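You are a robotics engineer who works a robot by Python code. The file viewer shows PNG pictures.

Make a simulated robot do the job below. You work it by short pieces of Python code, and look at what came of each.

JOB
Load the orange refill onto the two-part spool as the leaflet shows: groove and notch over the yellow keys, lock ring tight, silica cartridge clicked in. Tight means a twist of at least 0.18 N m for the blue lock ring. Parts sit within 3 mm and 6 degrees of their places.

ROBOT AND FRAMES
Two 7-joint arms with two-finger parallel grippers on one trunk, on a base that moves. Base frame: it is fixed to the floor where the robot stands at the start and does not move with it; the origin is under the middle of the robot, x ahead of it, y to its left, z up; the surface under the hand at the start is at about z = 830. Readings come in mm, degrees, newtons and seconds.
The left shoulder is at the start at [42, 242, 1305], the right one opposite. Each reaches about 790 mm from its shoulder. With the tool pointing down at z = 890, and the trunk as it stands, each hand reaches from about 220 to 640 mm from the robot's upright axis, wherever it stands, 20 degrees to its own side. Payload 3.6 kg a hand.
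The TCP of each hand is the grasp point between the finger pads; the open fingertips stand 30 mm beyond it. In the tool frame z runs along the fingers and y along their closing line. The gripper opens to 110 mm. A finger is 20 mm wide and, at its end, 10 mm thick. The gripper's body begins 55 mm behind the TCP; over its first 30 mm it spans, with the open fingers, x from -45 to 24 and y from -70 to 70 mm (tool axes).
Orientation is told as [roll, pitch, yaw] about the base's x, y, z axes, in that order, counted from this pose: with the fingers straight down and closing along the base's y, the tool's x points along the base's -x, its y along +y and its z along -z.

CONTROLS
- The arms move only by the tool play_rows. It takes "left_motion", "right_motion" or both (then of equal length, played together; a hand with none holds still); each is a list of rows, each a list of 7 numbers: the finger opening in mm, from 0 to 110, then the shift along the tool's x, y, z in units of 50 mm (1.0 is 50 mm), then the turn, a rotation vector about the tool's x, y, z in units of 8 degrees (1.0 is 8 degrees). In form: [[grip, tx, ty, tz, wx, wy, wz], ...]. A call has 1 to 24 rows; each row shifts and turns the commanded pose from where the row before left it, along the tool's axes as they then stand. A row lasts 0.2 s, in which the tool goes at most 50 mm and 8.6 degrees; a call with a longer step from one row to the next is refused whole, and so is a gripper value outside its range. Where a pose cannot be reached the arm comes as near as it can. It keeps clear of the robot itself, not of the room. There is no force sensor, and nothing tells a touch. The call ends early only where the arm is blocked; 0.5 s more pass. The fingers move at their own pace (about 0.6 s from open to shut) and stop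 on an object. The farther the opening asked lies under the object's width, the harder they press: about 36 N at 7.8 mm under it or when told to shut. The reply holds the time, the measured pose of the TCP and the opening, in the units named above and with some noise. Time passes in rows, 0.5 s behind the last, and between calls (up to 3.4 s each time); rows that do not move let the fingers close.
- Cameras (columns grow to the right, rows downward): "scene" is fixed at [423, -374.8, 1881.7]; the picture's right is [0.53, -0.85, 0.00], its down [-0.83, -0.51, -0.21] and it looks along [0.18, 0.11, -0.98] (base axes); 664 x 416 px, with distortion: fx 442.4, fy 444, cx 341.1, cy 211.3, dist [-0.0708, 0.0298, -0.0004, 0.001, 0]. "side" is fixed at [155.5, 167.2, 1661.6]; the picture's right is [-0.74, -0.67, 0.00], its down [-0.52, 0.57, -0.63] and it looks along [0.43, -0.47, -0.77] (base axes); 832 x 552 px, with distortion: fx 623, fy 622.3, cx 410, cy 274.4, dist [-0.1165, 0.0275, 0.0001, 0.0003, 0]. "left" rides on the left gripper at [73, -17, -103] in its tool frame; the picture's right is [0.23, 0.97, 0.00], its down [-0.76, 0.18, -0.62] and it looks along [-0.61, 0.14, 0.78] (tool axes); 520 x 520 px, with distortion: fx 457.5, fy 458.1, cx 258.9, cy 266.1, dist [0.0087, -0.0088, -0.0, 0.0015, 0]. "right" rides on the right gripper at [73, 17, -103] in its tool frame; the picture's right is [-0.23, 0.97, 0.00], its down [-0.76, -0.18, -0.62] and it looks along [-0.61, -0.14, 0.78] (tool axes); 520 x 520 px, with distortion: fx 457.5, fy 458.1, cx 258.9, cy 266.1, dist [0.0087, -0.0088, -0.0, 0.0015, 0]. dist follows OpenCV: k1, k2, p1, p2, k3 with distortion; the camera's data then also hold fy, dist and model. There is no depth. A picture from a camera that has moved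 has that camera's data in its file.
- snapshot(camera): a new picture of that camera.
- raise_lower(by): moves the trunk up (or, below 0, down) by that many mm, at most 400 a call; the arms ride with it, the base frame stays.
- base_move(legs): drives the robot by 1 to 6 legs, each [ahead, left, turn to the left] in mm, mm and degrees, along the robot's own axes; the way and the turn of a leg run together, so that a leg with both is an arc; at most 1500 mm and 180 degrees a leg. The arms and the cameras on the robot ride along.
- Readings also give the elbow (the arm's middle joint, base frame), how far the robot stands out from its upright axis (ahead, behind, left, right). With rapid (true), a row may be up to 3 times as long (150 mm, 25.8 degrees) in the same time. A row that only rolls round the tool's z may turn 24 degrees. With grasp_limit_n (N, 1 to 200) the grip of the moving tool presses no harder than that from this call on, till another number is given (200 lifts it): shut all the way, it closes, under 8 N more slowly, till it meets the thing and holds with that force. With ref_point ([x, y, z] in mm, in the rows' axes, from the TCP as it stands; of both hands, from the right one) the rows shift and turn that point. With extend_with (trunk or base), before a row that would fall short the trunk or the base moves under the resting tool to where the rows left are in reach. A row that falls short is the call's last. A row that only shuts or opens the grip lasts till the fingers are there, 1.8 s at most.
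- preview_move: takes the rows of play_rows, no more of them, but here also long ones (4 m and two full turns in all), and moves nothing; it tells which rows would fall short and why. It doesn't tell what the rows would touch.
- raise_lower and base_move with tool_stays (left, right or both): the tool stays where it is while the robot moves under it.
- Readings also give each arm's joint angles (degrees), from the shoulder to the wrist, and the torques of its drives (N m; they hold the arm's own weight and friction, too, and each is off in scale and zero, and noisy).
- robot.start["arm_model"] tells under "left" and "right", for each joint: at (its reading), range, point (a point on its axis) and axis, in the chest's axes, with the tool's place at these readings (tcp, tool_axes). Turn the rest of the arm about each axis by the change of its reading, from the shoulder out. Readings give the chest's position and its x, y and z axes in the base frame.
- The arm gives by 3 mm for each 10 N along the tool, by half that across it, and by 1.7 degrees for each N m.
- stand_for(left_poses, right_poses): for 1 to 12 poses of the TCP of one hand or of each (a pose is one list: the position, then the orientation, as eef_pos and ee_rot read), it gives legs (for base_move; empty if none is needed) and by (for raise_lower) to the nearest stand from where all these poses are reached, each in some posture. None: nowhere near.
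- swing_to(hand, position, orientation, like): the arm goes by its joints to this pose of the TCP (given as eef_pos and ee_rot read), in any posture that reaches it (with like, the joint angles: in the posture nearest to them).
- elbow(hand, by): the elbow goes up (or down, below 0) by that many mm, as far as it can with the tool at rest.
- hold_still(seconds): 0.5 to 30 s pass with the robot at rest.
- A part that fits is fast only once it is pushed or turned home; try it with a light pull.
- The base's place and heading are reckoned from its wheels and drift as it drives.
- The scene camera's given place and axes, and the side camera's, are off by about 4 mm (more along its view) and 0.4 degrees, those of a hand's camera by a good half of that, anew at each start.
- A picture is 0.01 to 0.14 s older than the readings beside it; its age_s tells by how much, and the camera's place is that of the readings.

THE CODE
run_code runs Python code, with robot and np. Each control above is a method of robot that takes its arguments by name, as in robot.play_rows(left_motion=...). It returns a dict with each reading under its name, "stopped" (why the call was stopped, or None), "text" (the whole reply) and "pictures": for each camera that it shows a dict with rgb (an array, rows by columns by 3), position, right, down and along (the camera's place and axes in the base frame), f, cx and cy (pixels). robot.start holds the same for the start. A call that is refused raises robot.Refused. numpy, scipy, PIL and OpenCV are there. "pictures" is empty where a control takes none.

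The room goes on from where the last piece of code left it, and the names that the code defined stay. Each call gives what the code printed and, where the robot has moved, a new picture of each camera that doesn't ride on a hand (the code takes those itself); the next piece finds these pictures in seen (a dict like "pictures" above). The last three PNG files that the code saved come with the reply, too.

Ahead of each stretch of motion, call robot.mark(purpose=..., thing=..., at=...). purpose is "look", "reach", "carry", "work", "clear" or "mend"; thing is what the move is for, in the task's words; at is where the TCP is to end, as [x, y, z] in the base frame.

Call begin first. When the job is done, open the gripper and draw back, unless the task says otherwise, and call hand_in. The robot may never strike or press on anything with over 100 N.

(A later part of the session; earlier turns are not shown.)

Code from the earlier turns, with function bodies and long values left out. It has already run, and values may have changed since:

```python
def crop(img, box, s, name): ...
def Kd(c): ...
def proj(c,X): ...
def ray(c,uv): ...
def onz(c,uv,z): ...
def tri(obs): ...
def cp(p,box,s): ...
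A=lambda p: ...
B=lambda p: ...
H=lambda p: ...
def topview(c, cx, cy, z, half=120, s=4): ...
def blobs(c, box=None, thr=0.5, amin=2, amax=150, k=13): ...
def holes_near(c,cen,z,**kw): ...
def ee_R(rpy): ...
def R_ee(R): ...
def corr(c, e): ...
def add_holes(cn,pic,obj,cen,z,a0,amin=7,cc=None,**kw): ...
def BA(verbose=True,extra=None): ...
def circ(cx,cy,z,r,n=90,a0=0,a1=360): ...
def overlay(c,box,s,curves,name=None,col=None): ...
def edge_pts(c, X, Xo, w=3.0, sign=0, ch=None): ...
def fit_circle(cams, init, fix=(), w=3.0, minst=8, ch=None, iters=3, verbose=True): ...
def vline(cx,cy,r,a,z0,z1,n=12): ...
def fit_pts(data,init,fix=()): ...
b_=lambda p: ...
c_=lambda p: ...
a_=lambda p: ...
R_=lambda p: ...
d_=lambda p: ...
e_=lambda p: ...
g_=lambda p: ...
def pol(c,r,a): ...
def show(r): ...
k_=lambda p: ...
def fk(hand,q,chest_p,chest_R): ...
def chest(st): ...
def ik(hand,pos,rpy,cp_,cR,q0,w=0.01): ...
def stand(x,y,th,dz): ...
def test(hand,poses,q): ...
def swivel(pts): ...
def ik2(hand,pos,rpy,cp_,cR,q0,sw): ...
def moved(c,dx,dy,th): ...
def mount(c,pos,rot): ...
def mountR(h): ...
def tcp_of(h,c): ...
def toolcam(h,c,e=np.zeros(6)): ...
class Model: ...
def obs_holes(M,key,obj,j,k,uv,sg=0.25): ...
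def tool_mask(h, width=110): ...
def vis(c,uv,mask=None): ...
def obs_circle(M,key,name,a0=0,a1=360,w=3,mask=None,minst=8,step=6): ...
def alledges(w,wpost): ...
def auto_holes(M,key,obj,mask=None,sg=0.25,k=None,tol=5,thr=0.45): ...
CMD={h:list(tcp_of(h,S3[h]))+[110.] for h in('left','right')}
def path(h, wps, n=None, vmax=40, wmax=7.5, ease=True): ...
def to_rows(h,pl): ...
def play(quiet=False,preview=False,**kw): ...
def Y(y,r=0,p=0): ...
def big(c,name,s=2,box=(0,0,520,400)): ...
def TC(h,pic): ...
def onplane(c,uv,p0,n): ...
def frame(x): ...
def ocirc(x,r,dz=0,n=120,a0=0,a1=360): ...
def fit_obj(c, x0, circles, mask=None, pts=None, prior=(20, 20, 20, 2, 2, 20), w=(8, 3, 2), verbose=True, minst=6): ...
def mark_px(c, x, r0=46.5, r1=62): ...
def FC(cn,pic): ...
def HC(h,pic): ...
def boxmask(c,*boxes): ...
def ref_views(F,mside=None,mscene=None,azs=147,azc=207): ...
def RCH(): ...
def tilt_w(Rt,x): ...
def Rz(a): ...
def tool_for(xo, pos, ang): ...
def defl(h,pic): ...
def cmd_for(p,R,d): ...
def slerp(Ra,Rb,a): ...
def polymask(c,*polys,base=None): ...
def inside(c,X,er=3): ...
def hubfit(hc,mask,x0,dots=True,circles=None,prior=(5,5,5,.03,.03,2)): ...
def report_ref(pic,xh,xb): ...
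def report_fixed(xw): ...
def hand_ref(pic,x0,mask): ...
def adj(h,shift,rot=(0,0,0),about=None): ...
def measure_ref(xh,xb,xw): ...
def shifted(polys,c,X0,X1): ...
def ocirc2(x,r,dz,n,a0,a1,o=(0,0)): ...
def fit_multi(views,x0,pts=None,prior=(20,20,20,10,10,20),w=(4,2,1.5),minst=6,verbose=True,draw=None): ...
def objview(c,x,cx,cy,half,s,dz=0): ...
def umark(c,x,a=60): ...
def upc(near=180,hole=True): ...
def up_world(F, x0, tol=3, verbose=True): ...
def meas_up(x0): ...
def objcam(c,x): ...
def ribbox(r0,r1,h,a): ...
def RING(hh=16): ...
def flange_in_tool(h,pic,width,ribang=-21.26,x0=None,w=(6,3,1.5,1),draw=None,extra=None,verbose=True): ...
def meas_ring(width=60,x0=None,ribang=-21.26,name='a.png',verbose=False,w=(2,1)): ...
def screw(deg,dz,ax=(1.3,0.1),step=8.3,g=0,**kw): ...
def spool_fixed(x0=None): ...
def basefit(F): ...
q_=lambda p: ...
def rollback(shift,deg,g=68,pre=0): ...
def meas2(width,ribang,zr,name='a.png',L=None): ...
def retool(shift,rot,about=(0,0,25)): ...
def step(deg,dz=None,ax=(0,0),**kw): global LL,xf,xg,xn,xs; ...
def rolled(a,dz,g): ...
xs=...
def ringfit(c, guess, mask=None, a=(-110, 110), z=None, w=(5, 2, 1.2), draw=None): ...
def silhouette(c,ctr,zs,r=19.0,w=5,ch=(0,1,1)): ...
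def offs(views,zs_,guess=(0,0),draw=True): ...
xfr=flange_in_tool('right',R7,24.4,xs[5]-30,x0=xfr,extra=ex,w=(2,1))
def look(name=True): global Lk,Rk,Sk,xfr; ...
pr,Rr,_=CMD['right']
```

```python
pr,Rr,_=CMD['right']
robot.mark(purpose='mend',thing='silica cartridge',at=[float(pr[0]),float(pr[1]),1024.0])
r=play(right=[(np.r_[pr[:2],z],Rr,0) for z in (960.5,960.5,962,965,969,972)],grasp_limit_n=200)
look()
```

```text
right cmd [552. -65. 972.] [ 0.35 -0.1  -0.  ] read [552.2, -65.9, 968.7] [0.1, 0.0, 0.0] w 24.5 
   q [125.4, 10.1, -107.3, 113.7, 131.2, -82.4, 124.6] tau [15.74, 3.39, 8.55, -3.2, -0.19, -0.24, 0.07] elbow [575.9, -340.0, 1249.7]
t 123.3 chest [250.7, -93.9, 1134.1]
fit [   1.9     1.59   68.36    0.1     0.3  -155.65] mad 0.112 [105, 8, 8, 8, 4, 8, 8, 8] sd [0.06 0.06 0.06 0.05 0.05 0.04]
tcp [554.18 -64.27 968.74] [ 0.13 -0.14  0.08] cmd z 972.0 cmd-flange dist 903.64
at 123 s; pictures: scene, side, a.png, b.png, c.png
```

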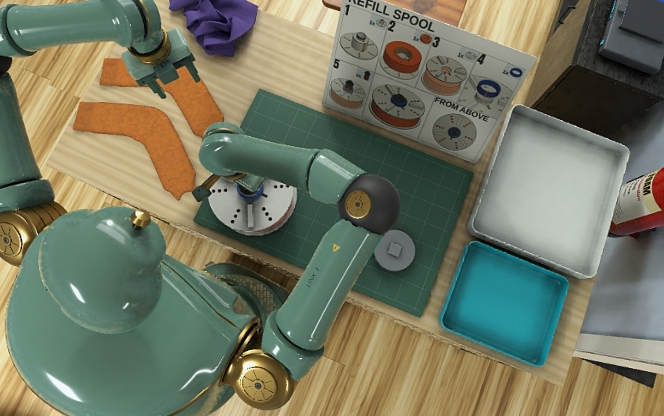

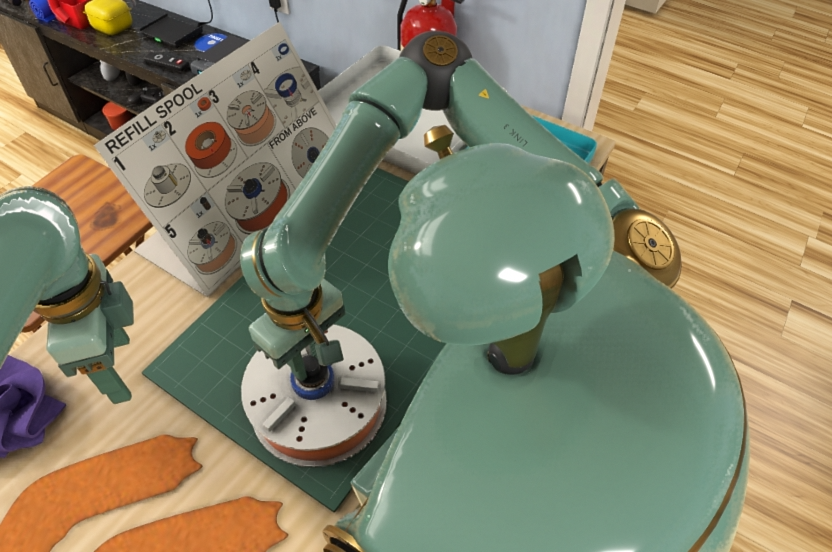

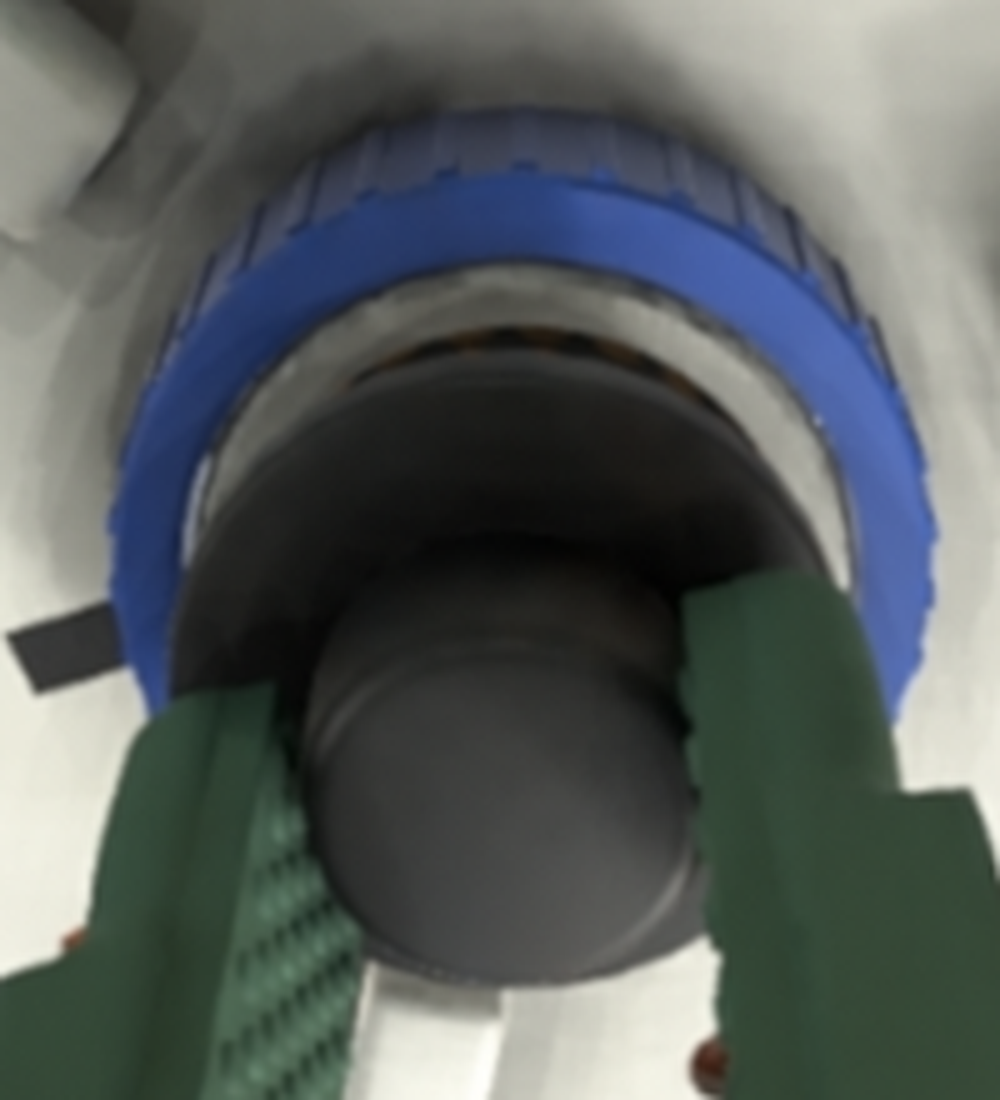

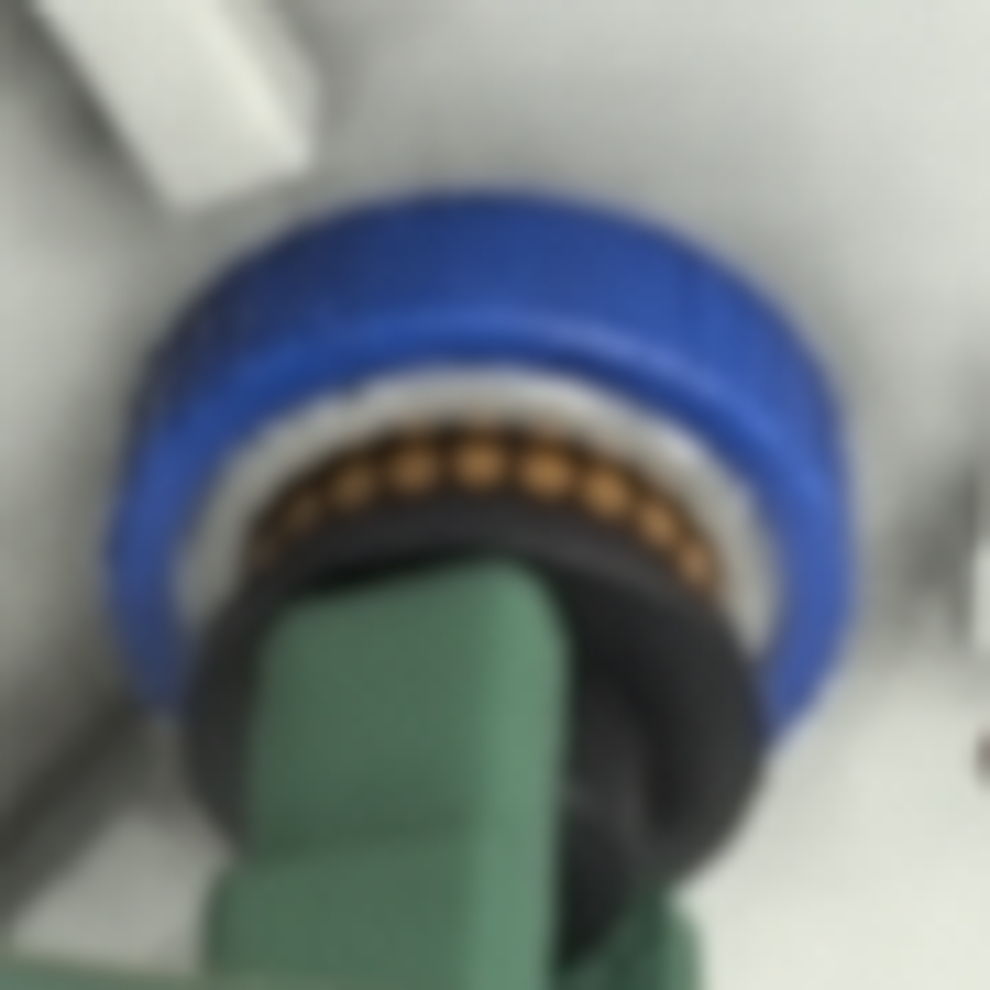

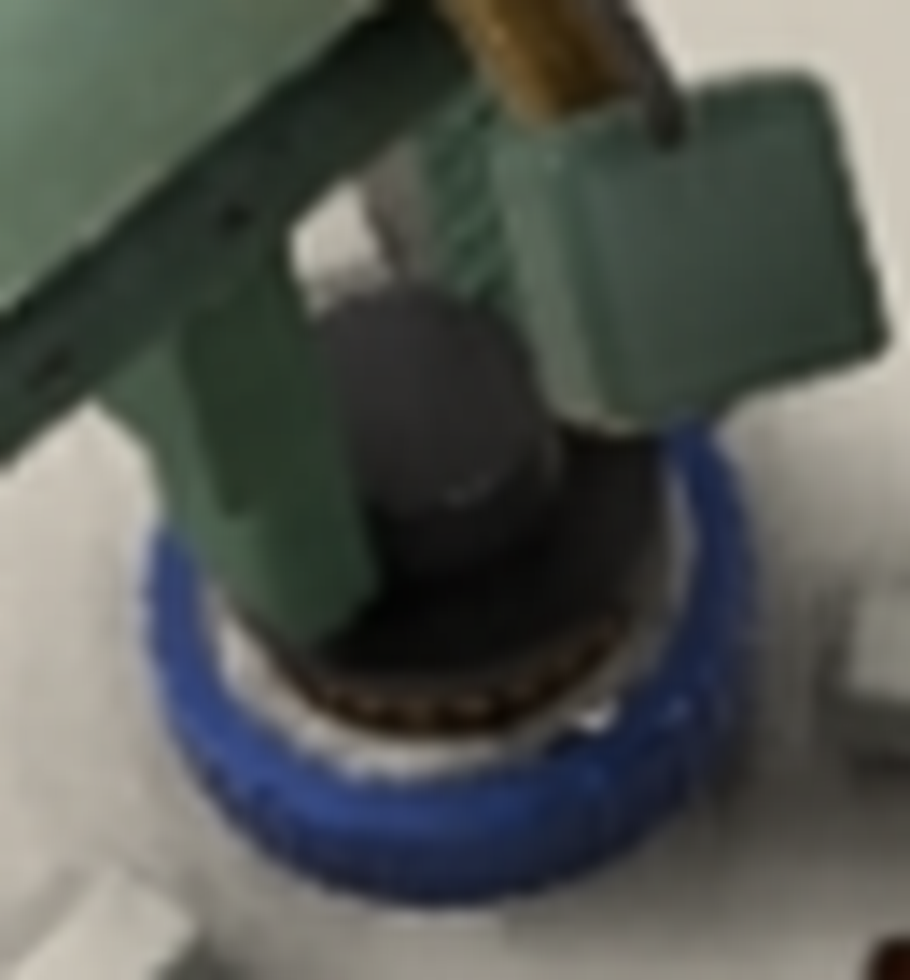

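```python
pr,Rr,_=CMD['right']
r=play(right=path('right',[(np.array([pr[0]+0.2,pr[1]-0.2,1024.0]),Rr,0)],n=7))
look(False)
cR=HC('right',Rk); cL=HC('left',Lk); cS=FC('side',Sk)
d=offs([('R',cR,(170,10,330,150),7),('L',cL,(190,262,280,355),11),('S',cS,(280,335,345,405),14)],{'R':np.arange(921,948,2.),'L':np.arange(932,962,2.),'S':np.arange(923,968,2.)},guess=(0,0.0))
```

```text
right cmd [ 552.2  -65.2 1024. ] [ 0.35 -0.1  -0.  ] read [552.2, -65.0, 1021.8] [0.3, -0.3, 0.1] w 24.5 
   q [131.7, 11.3, -103.8, 112.0, 140.7, -87.0, 122.8] tau [12.41, 3.07, 6.17, -2.47, 0.21, 0.02, 0.02] elbow [559.0, -346.4, 1280.5]
t 125.2 chest [250.8, -94.0, 1134.0]
fit [   3.01    1.33  121.55    0.27    0.54 -155.63] mad 0.102 [133, 4, 2, 8, 8, 8, 8, 8, 8] sd [0.05 0.07 0.05 0.08 0.06 0.05]
tcp [ 552.87  -63.52 1021.99] [ 0.18 -0.42  0.04] cmd z 1024.0 cmd-flange dist 902.45
fit [552.15 -63.48 916.3   -0.     0.     0.  ] mad 0.402 [41] sd [0.1  0.08 0.01 0.01 0.01 0.01]
fit [552.11 -63.43 916.3   -0.     0.    -0.  ] mad 0.368 [41] sd [0.1  0.08 0.01 0.01 0.01 0.01]
R n [0.24 0.97] z [921. 923. 925. 927. 929. 931. 933. 935. 937. 939. 941. 943. 945. 947.] mid [ 0.62  0.6   0.62  0.65  0.61  0.6   0.6   0.59  0.54  0.54  0.51  0.49  0.26 -0.  ] rad [19.4 19.4 19.4 19.4 19.5 19.4 19.5 19.5 19.5 19.5 19.5 19.5 19.2 19.1]
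fit [550.88 -62.87 916.3   -0.     0.    -0.  ] mad 0.167 [22] sd [0.12 0.12 0.01 0.01 0.01 0.01]
fit [550.85 -62.84 916.3   -0.     0.    -0.  ] mad 0.194 [22] sd [0.12 0.13 0.01 0.01 0.01 0.01]
L n [ 0.93 -0.38] z [934. 936. 938. 940. 942. 944. 946. 948. 950. 952. 954. 956. 958.] mid [1.51 0.71 0.62 0.62 0.7  0.74 0.65 0.77 0.77 0.65 0.76 0.72 0.68] rad [19.2 19.2 19.3 19.1 19.2 19.3 19.1 19.2 19.3 19.1 19.3 19.3 19.2]
fit [551.9 -63.2 916.3   0.    0.   -0. ] mad 0.196 [14] sd [0.26 0.2  0.01 0.01 0.01 0.01]
fit [551.83 -63.13 916.3    0.     0.    -0.  ] mad 0.144 [14] sd [0.23 0.19 0.01 0.01 0.01 0.01]
S n [0.5  0.86] z [923. 925. 927. 929. 931. 943. 949. 951. 953. 955. 957. 959. 961. 963. 965.] mid [0.88 0.81 0.74 0.6  0.54 0.27 0.46 0.46 0.39 0.65 0.59 0.52 0.33 0.19 0.13] rad [19.2 19.3 19.4 19.4 19.2 18.9 19.8 19.6 19.4 19.4 19.4 19.4 19.4 19.4 19.7]
offset [0.83 0.27] res [-0.13 -0.04  0.13]
at 125 s; pictures: scene, side, a.png, b.png, c.png
```

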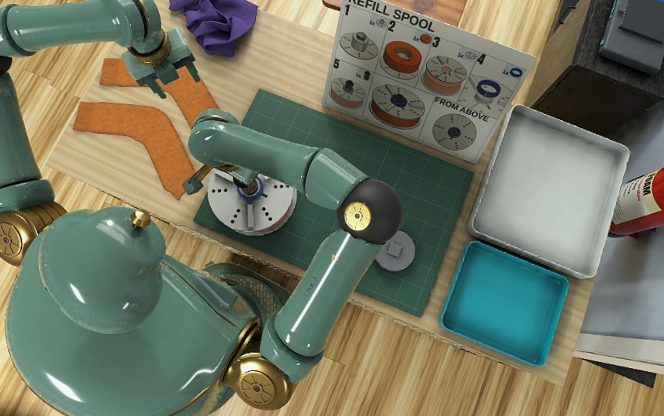

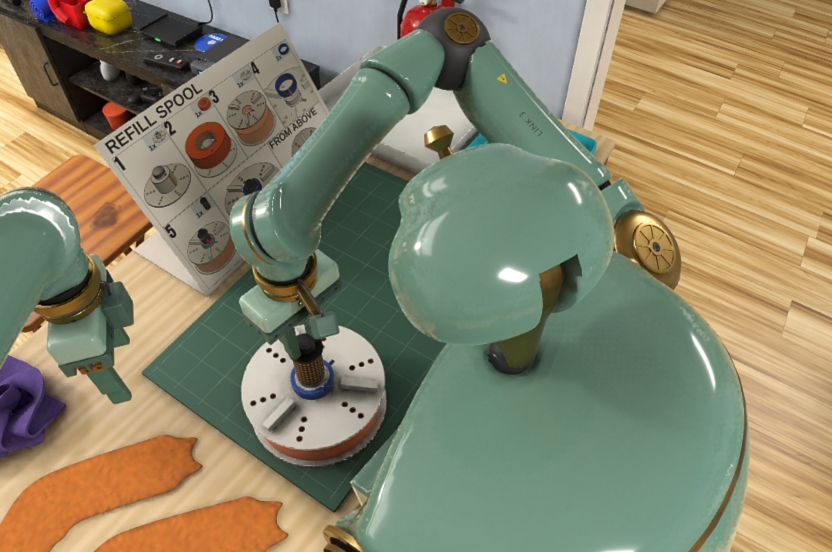

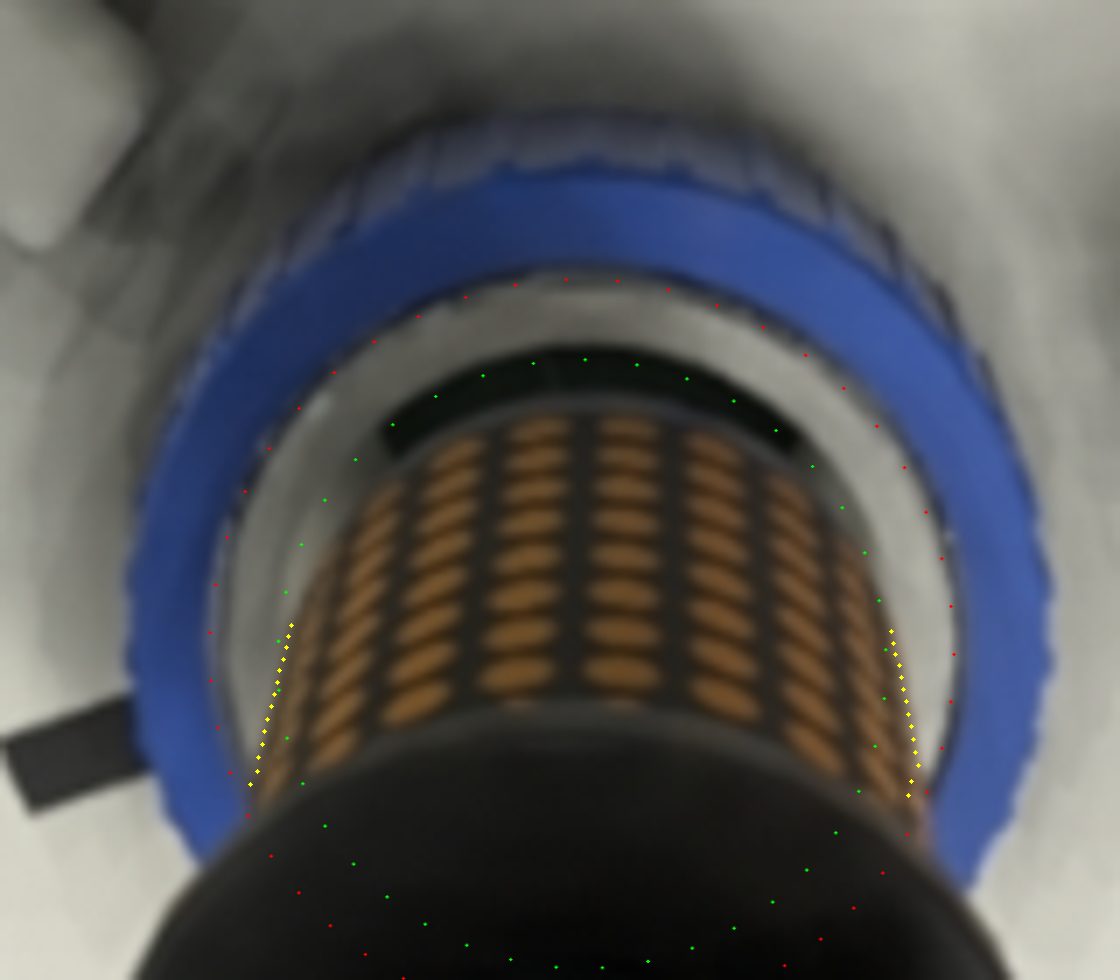

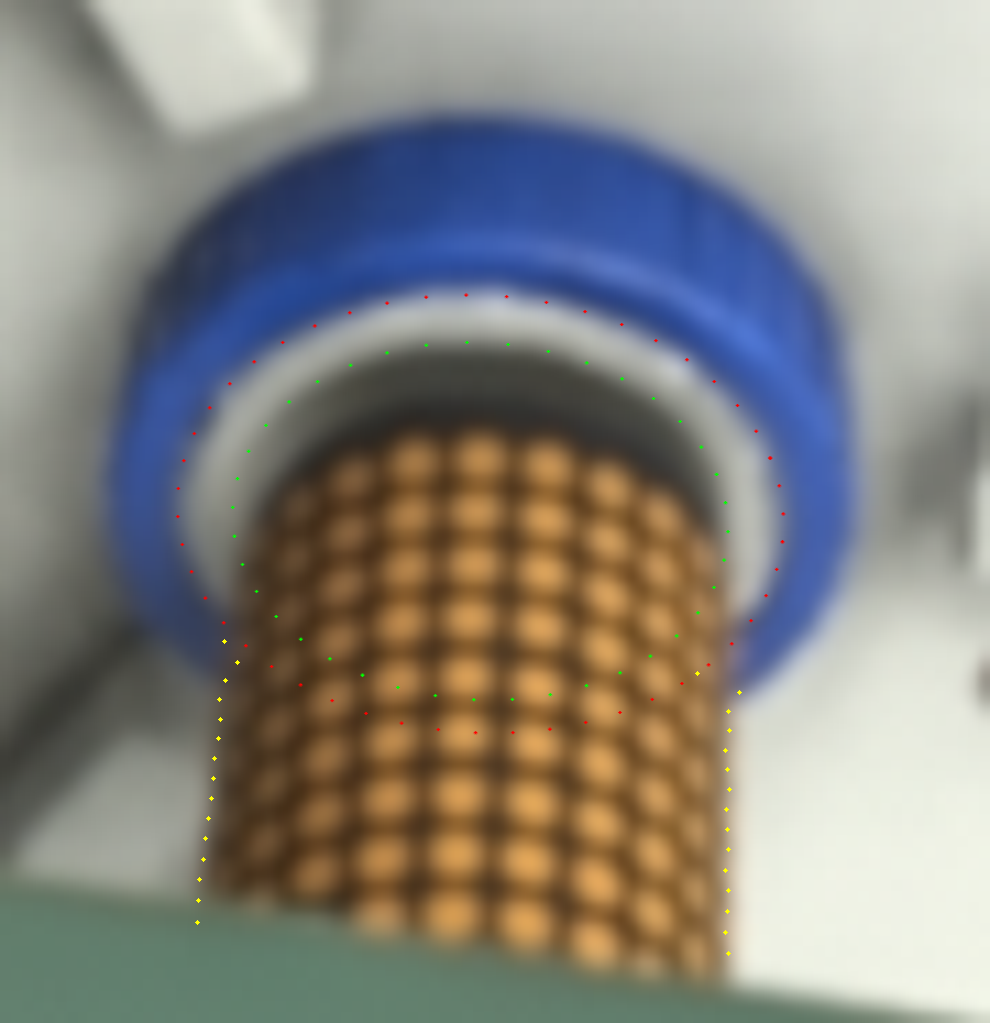

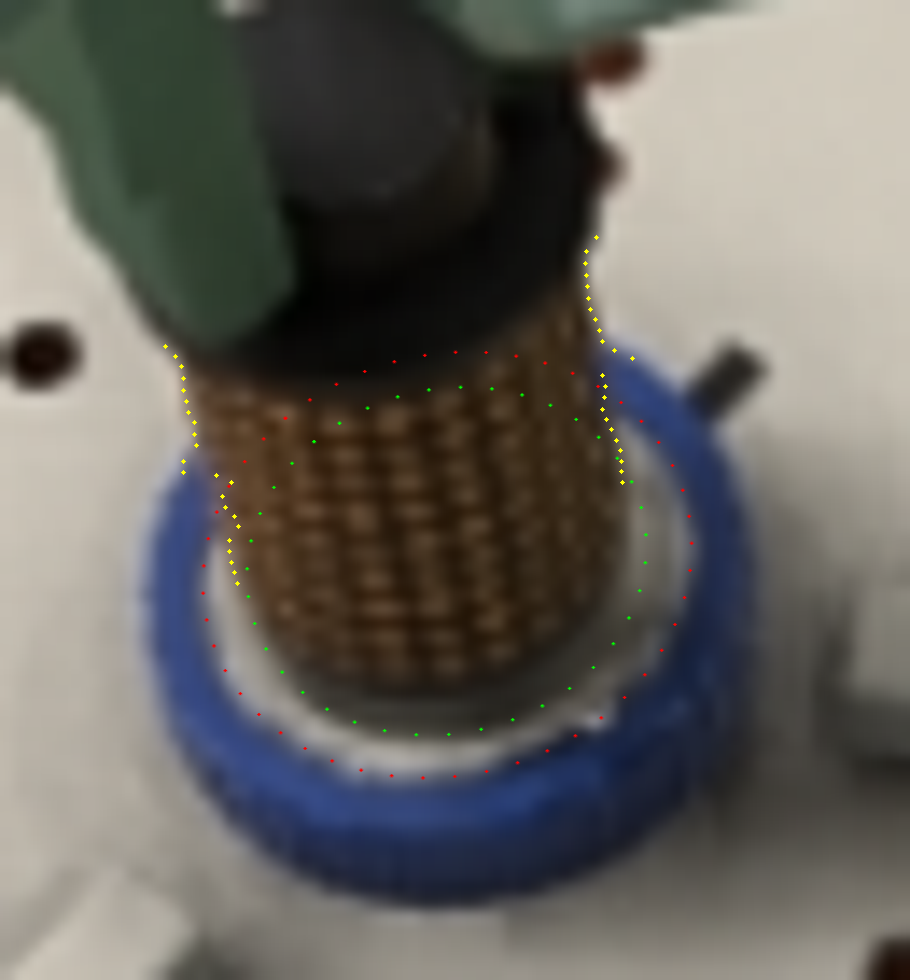

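```python
pr,Rr,_=CMD['right']
robot.mark(purpose='work',thing='silica cartridge',at=[551.7,-65.6,955.0])
xy=np.array([551.7,-65.6])
r=play(right=[(np.r_[xy,z],Rr,0) for z in (1023,1020,1016,1011)])
look(False)
cR=HC('right',Rk); cL=HC('left',Lk); cS=FC('side',Sk)
d=offs([('R',cR,(170,10,330,150),7),('L',cL,(190,262,280,355),11),('S',cS,(280,335,345,405),14)],{'R':np.arange(919,938,2.),'L':np.arange(932,962,2.),'S':np.arange(923,958,2.)},guess=(0,0.0),draw=False)
crop(Rk['rgb'],(150,10,350,230),5,'a.png')
```

```text
right cmd [ 551.7  -65.6 1011. ] [ 0.35 -0.1  -0.  ] read [552.4, -65.3, 1009.7] [0.4, -0.4, 0.1] w 24.5 
   q [130.6, 11.2, -104.5, 113.0, 138.4, -85.6, 123.4] tau [11.4, 2.62, 5.99, -1.92, 0.31, 0.08, 0.06] elbow [564.0, -344.5, 1278.6]
t 126.3 chest [250.8, -94.0, 1134.0]
fit [   1.49    1.7   110.81    0.34    0.65 -155.59] mad 0.103 [139, 8, 8, 8, 1, 8, 8, 8] sd [0.06 0.07 0.05 0.08 0.06 0.06]
tcp [ 551.69  -66.3  1010.21] [ 0.17 -0.59  0.07] cmd z 1011.0 cmd-flange dist 900.19
fit [552.19 -65.8  916.3   -0.     0.     0.  ] mad 0.22 [43] sd [0.07 0.07 0.01 0.01 0.01 0.01]
fit [552.21 -65.92 916.3   -0.     0.     0.  ] mad 0.282 [43] sd [0.07 0.07 0.01 0.01 0.01 0.01]
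R n [0.23 0.97] z [931. 935. 937.] mid [-0.04 -0.1  -0.16] rad [19.7 19.8 19.6]
fit [550.48 -63.08 916.3   -0.     0.    -0.  ] mad 0.149 [22] sd [0.1  0.11 0.01 0.01 0.01 0.01]
fit [550.48 -63.08 916.3   -0.     0.     0.  ] mad 0.149 [22] sd [0.1  0.11 0.01 0.01 0.01 0.01]
L n [ 0.93 -0.37] z [934. 936. 938. 940. 942. 944. 946. 948. 950. 952. 954. 956. 958.] mid [ 1.47 -0.84 -0.58 -0.58 -0.7  -0.62 -0.61 -0.61 -0.53 -0.57 -0.52 -0.56 -0.68] rad [19.3 19.1 19.  19.1 19.1 19.1 19.3 19.  19.1 19.2 19.1 19.1 19.4]
fit [551.73 -63.2  916.3    0.     0.    -0.  ] mad 0.175 [14] sd [0.27 0.21 0.01 0.01 0.01 0.01]
fit [551.78 -63.19 916.3    0.     0.    -0.  ] mad 0.21 [14] sd [0.28 0.2  0.01 0.01 0.01 0.01]
S n [0.5  0.86] z [923. 925. 927. 929. 931. 937. 949. 951.] mid [-0.07 -0.2  -0.2  -0.34 -0.33 -1.   -0.86 -0.86] rad [19.6 19.6 19.5 19.4 19.1 19.  19.4 19.4]
offset [-0.63  0.02] res [-0.03 -0.01  0.03]
at 126 s; pictures: scene, side, a.png
```

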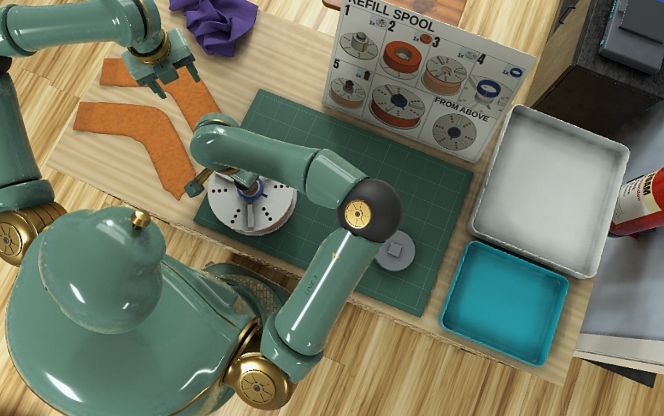

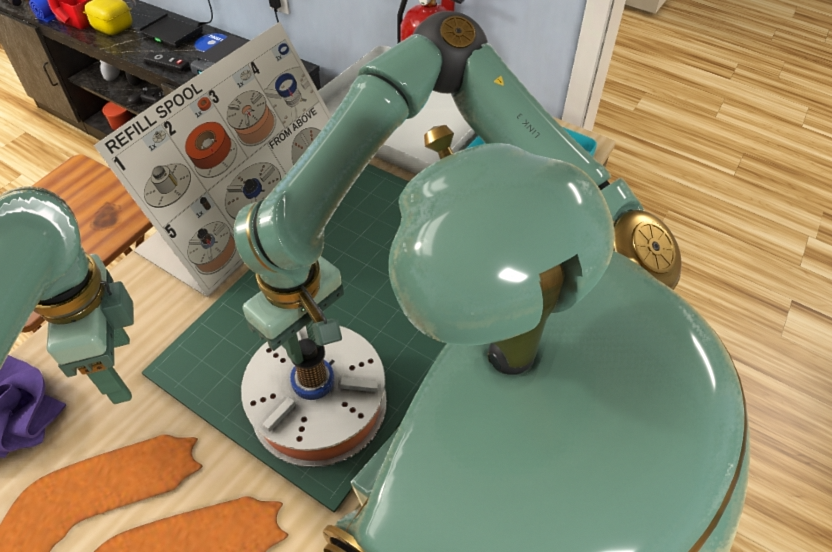

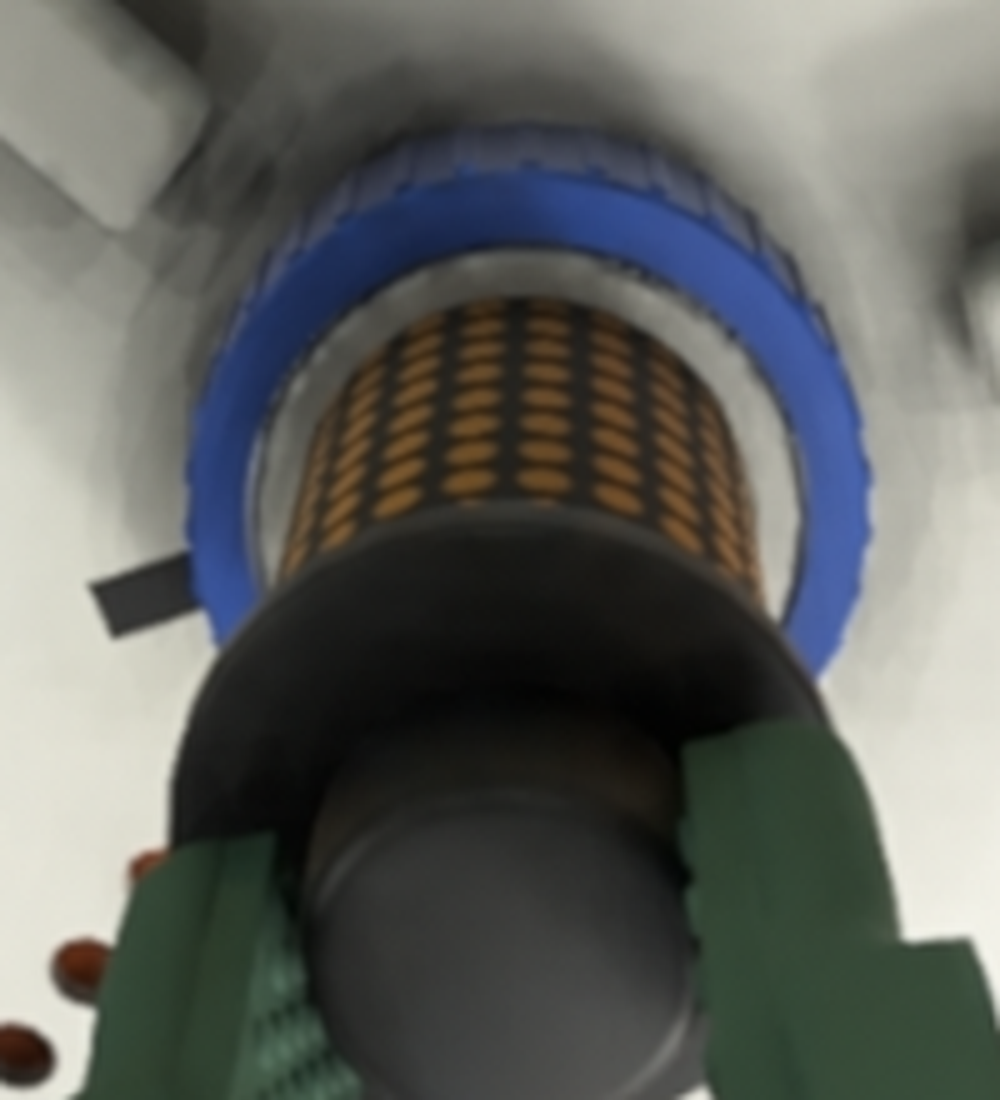

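```python
xy=np.array([552.7,-65.3]); prof=[]
def goz(zs,**kw):
    r=play(right=[(np.r_[xy,z],Rr,0) for z in zs],quiet=True,**kw); look(False)
    prof.append((CMD['right'][0][2],xfr[2],CMD['right'][0][2]-xfr[2])); print('   w',r['right_width'],'tau',r['right_joint torques'],r['t']); return r
goz((1007,998,988,981))
goz((975,969))
goz((965,962))
crop(Rk['rgb'],(150,40,350,260),5,'a.png'); crop(Lk['rgb'],(190,255,280,345),11,'b.png')
print(np.array(prof).round(2))
```

```text
fit [   2.03    1.71   80.86    0.29    0.52 -155.63] mad 0.095 [134, 8, 8, 8, 3, 8, 8, 8] sd [0.05 0.07 0.05 0.06 0.05 0.05]
tcp [553.54 -65.34 980.99] [ 0.26 -0.52 -0.  ] cmd z 981.0 cmd-flange dist 900.14
   w 24.5 tau [11.14, 1.88, 5.46, -1.71, 0.07, 0.03, 0.01] 127.5
fit [   1.83    1.63   71.25    0.15    0.82 -155.59] mad 0.111 [110, 8, 8, 8, 4, 8, 8, 8] sd [0.06 0.07 0.06 0.06 0.05 0.05]
tcp [553.28 -65.1  970.92] [ 0.3  -0.71  0.05] cmd z 969.0 cmd-flange dist 897.75
   w 24.5 tau [9.35, 0.54, 3.74, -0.86, 0.53, 0.21, 0.04] 128.1
fit [   1.94    1.62   63.24    0.28    0.45 -155.58] mad 0.105 [101, 8, 8, 8, 6, 8, 8, 8] sd [0.05 0.06 0.06 0.05 0.05 0.05]
tcp [552.53 -65.98 963.25] [ 0.21 -0.4   0.03] cmd z 962.0 cmd-flange dist 898.76
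   w 24.5 tau [10.49, 1.27, 3.77, -1.16, 0.02, -0.26, 0.03] 128.8
[[981.    80.86 900.14]
 [969.    71.25 897.75]
 [962.    63.24 898.76]]
at 129 s; pictures: scene, side, a.png, b.png
```

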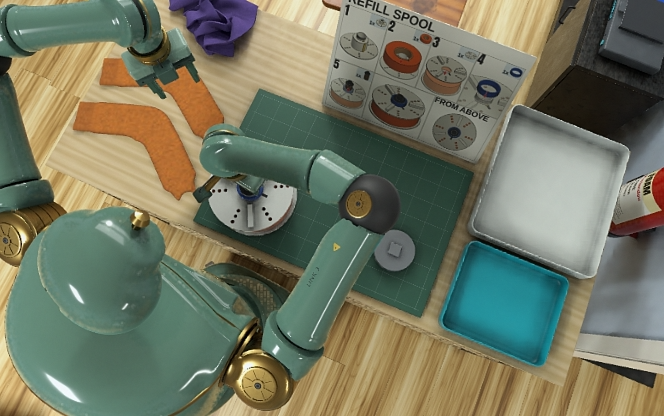

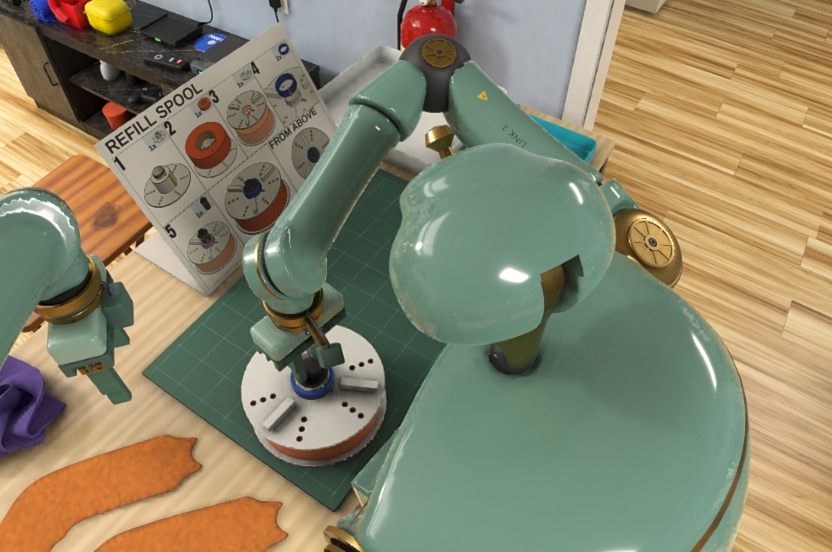

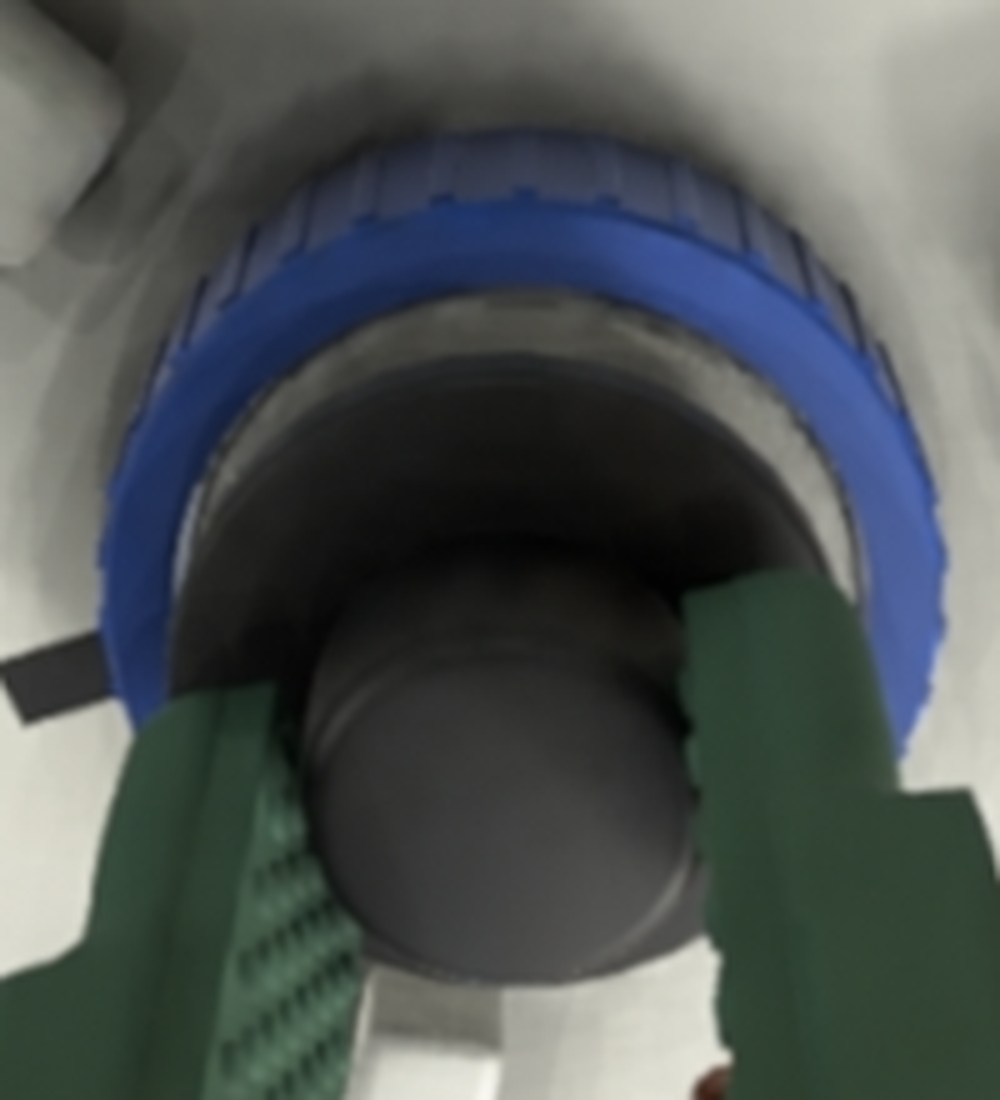

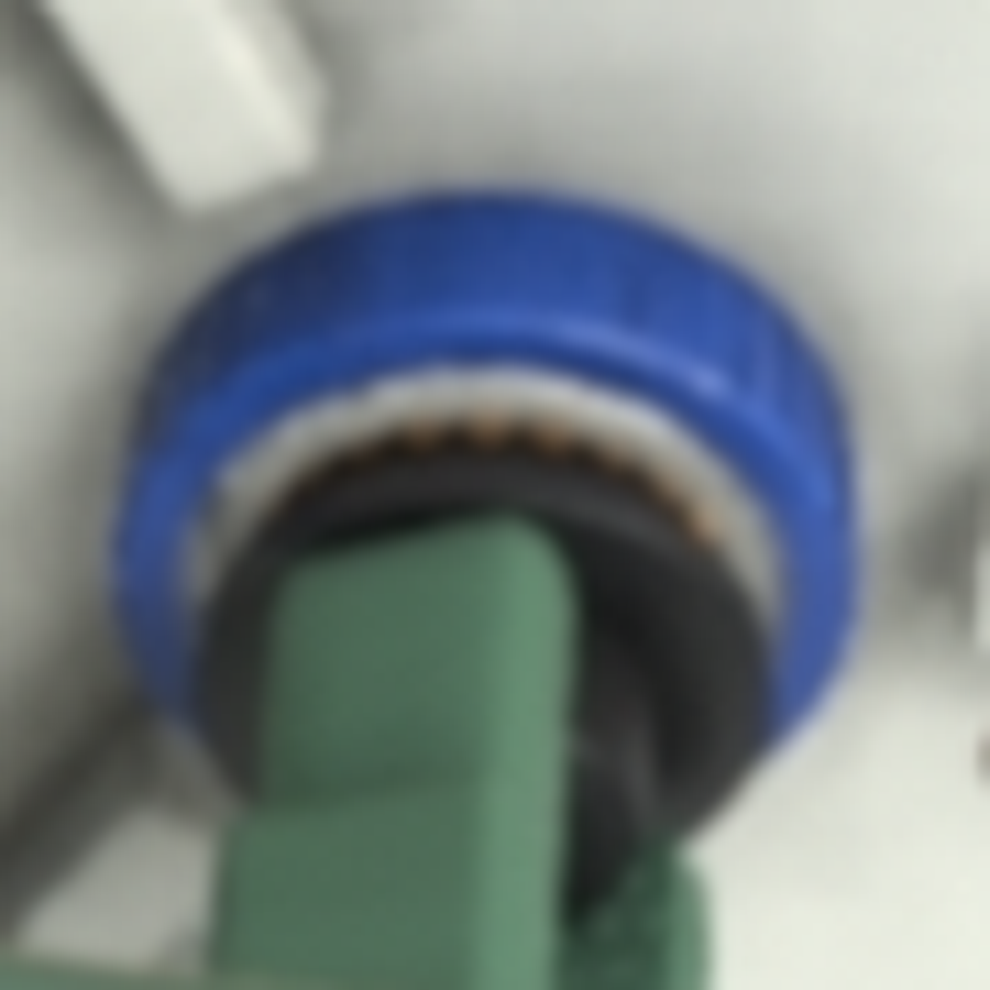

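```python
for zs in ((959,),(956.5,),(954,),(951,)):
    goz(zs)
crop(Rk['rgb'],(150,40,350,260),5,'a.png'); crop(Lk['rgb'],(190,255,280,345),11,'b.png')
print(np.array(prof).round(2))
```

```text
fit [   1.89    1.58   60.46    0.33    0.57 -155.62] mad 0.122 [86, 9, 9, 9, 7, 9, 9, 9] sd [0.05 0.06 0.07 0.05 0.07 0.04]
tcp [553.43 -64.27 960.32] [ 0.32 -0.56  0.11] cmd z 959.0 cmd-flange dist 898.54
   w 24.5 tau [9.84, 1.29, 3.84, -0.9, 0.26, -0.26, 0.04] 129.3
fit [   2.      1.54   57.38    0.26    0.6  -155.61] mad 0.119 [77, 9, 9, 8, 9, 9, 9, 9] sd [0.05 0.05 0.08 0.04 0.08 0.04]
tcp [553.33 -64.57 956.96] [ 0.3  -0.35 -0.01] cmd z 956.5 cmd-flange dist 899.12
   w 24.5 tau [10.22, 1.38, 4.09, -1.29, -0.13, -0.2, 0.05] 129.9
fit [   1.98    1.54   56.48    0.27    0.6  -155.6 ] mad 0.125 [75, 9, 9, 7, 9, 9, 9, 9] sd [0.05 0.05 0.08 0.05 0.09 0.04]
tcp [553.22 -64.61 957.09] [ 0.34 -0.38  0.13] cmd z 954.0 cmd-flange dist 897.52
   w 24.5 tau [8.59, 0.81, 2.54, -1.02, -0.1, -0.25, -0.02] 130.3
fit [   1.99    1.52   56.41    0.21    0.65 -155.6 ] mad 0.111 [75, 9, 9, 7, 9, 9, 9, 9] sd [0.05 0.05 0.08 0.05 0.08 0.04]
tcp [553.13 -64.55 957.03] [ 0.35 -0.49  0.17] cmd z 951.0 cmd-flange dist 894.59
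   w 24.5 tau [7.57, 0.43, 0.91, 0.54, 0.36, 0.03, 0.05] 130.7
[[981.    80.86 900.14]
 [969.    71.25 897.75]
 [962.    63.24 898.76]
 [959.    60.46 898.54]
 [956.5   57.38 899.12]
 [954.    56.48 897.52]
 [951.    56.41 894.59]]
at 131 s; pictures: scene, side, a.png, b.png
```

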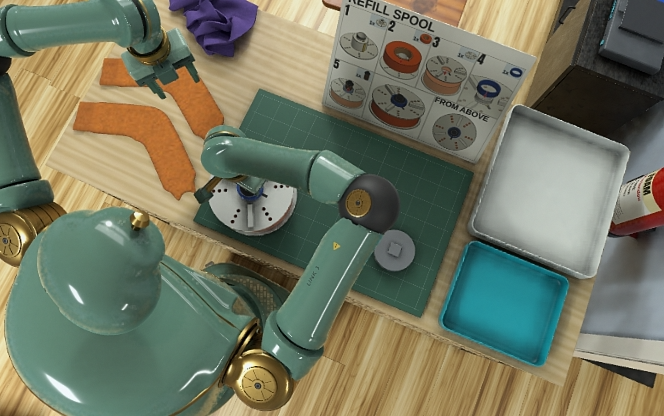

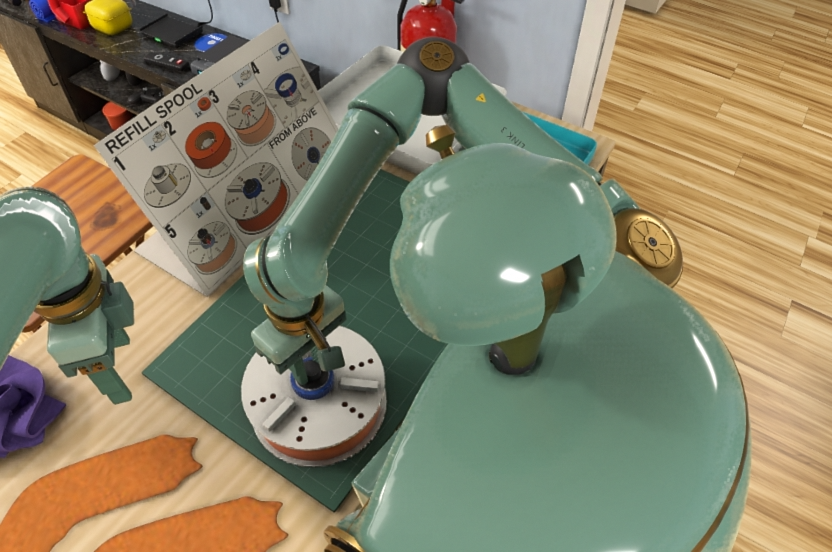

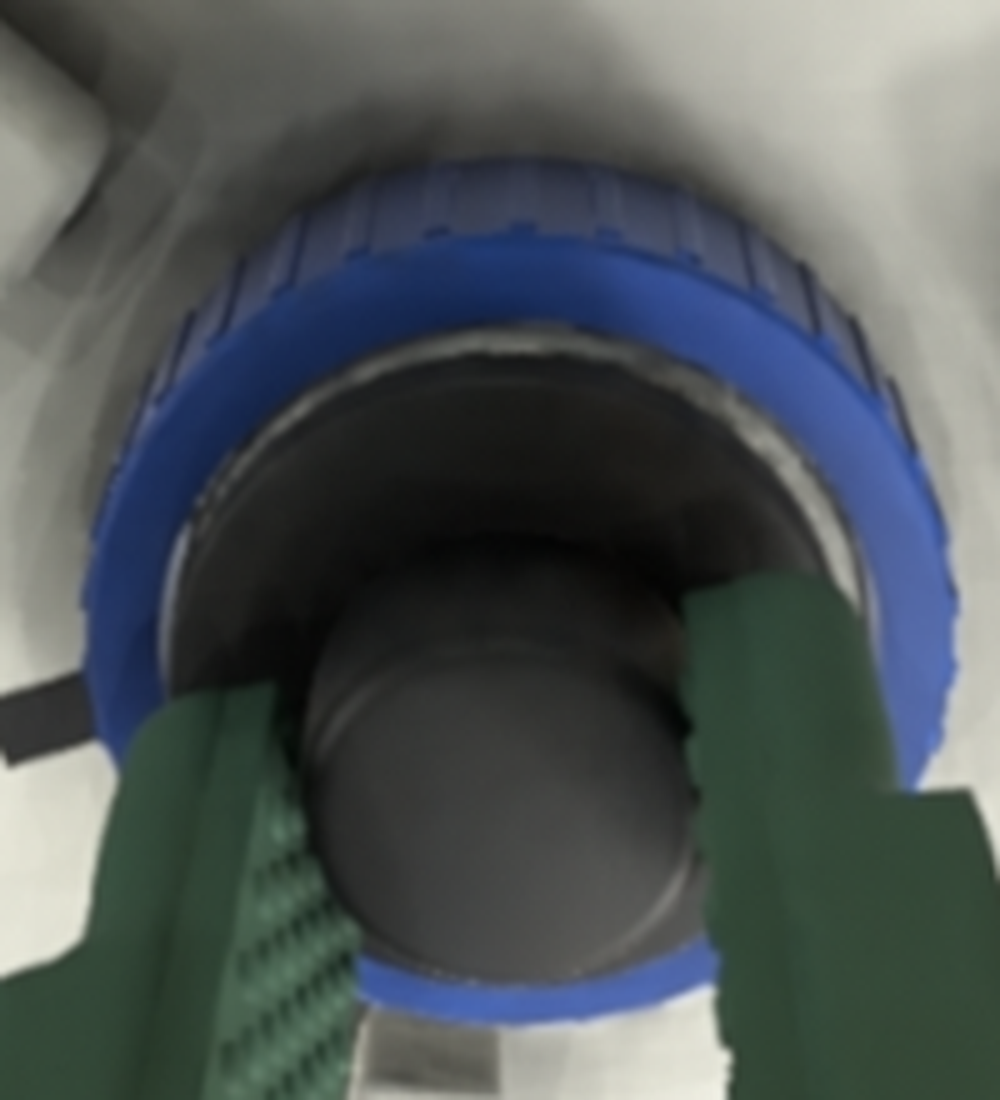

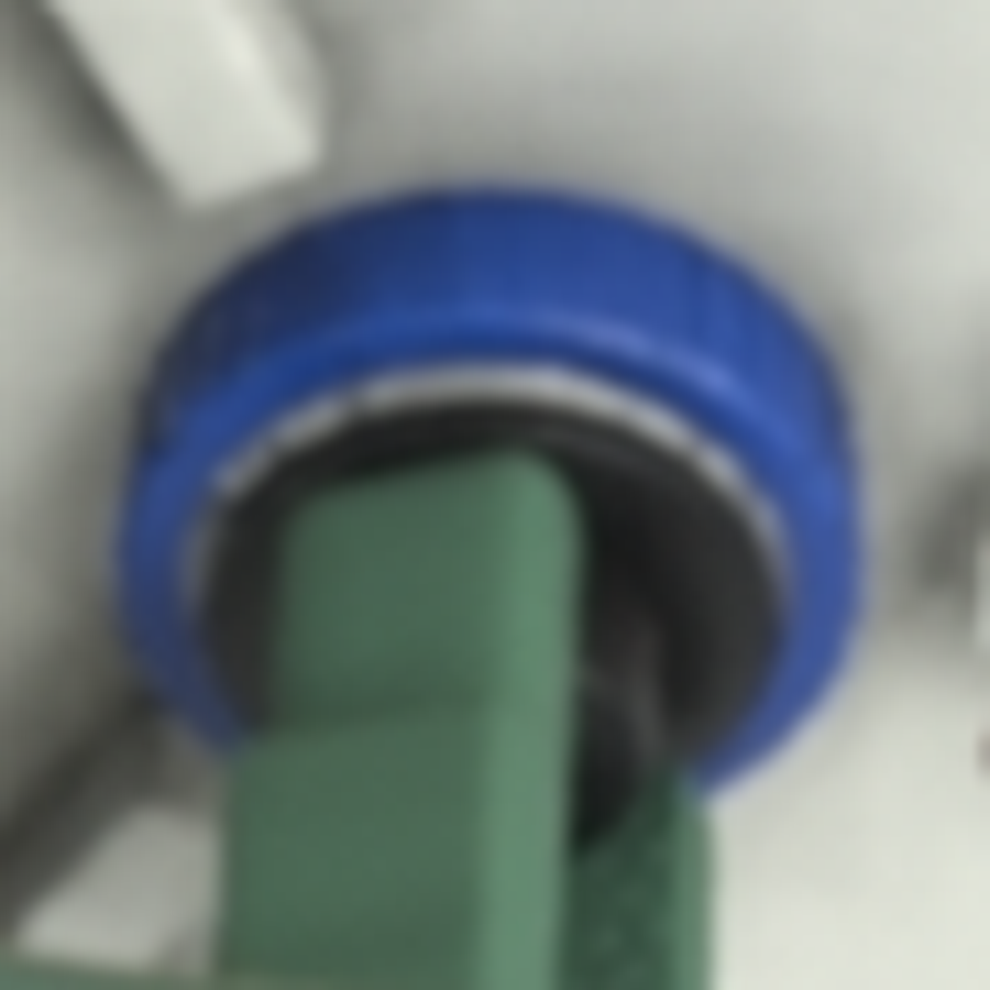

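```python
Ra,La=Rk,Lk
goz((948.5,946.5))
crop(Rk['rgb'],(150,40,350,260),5,'a.png'); crop(Lk['rgb'],(190,255,280,345),11,'b.png')
print(np.array(prof).round(2))
```

```text
fit [   1.93    1.09   56.14    0.42    0.89 -155.5 ] mad 0.127 [75, 9, 9, 7, 9, 9, 9, 9] sd [0.05 0.05 0.08 0.04 0.08 0.04]
tcp [553.49 -65.6  954.88] [ 0.46 -0.63  0.2 ] cmd z 946.5 cmd-flange dist 890.36
   w 24.5 tau [3.75, -1.48, -1.44, 0.89, 0.13, 0.16, 0.06] 131.3
[[981.    80.86 900.14]
 [969.    71.25 897.75]
 [962.    63.24 898.76]
 [959.    60.46 898.54]
 [956.5   57.38 899.12]
 [954.    56.48 897.52]
 [951.    56.41 894.59]
 [946.5   56.14 890.36]]
at 131 s; pictures: scene, side, a.png, b.png
```

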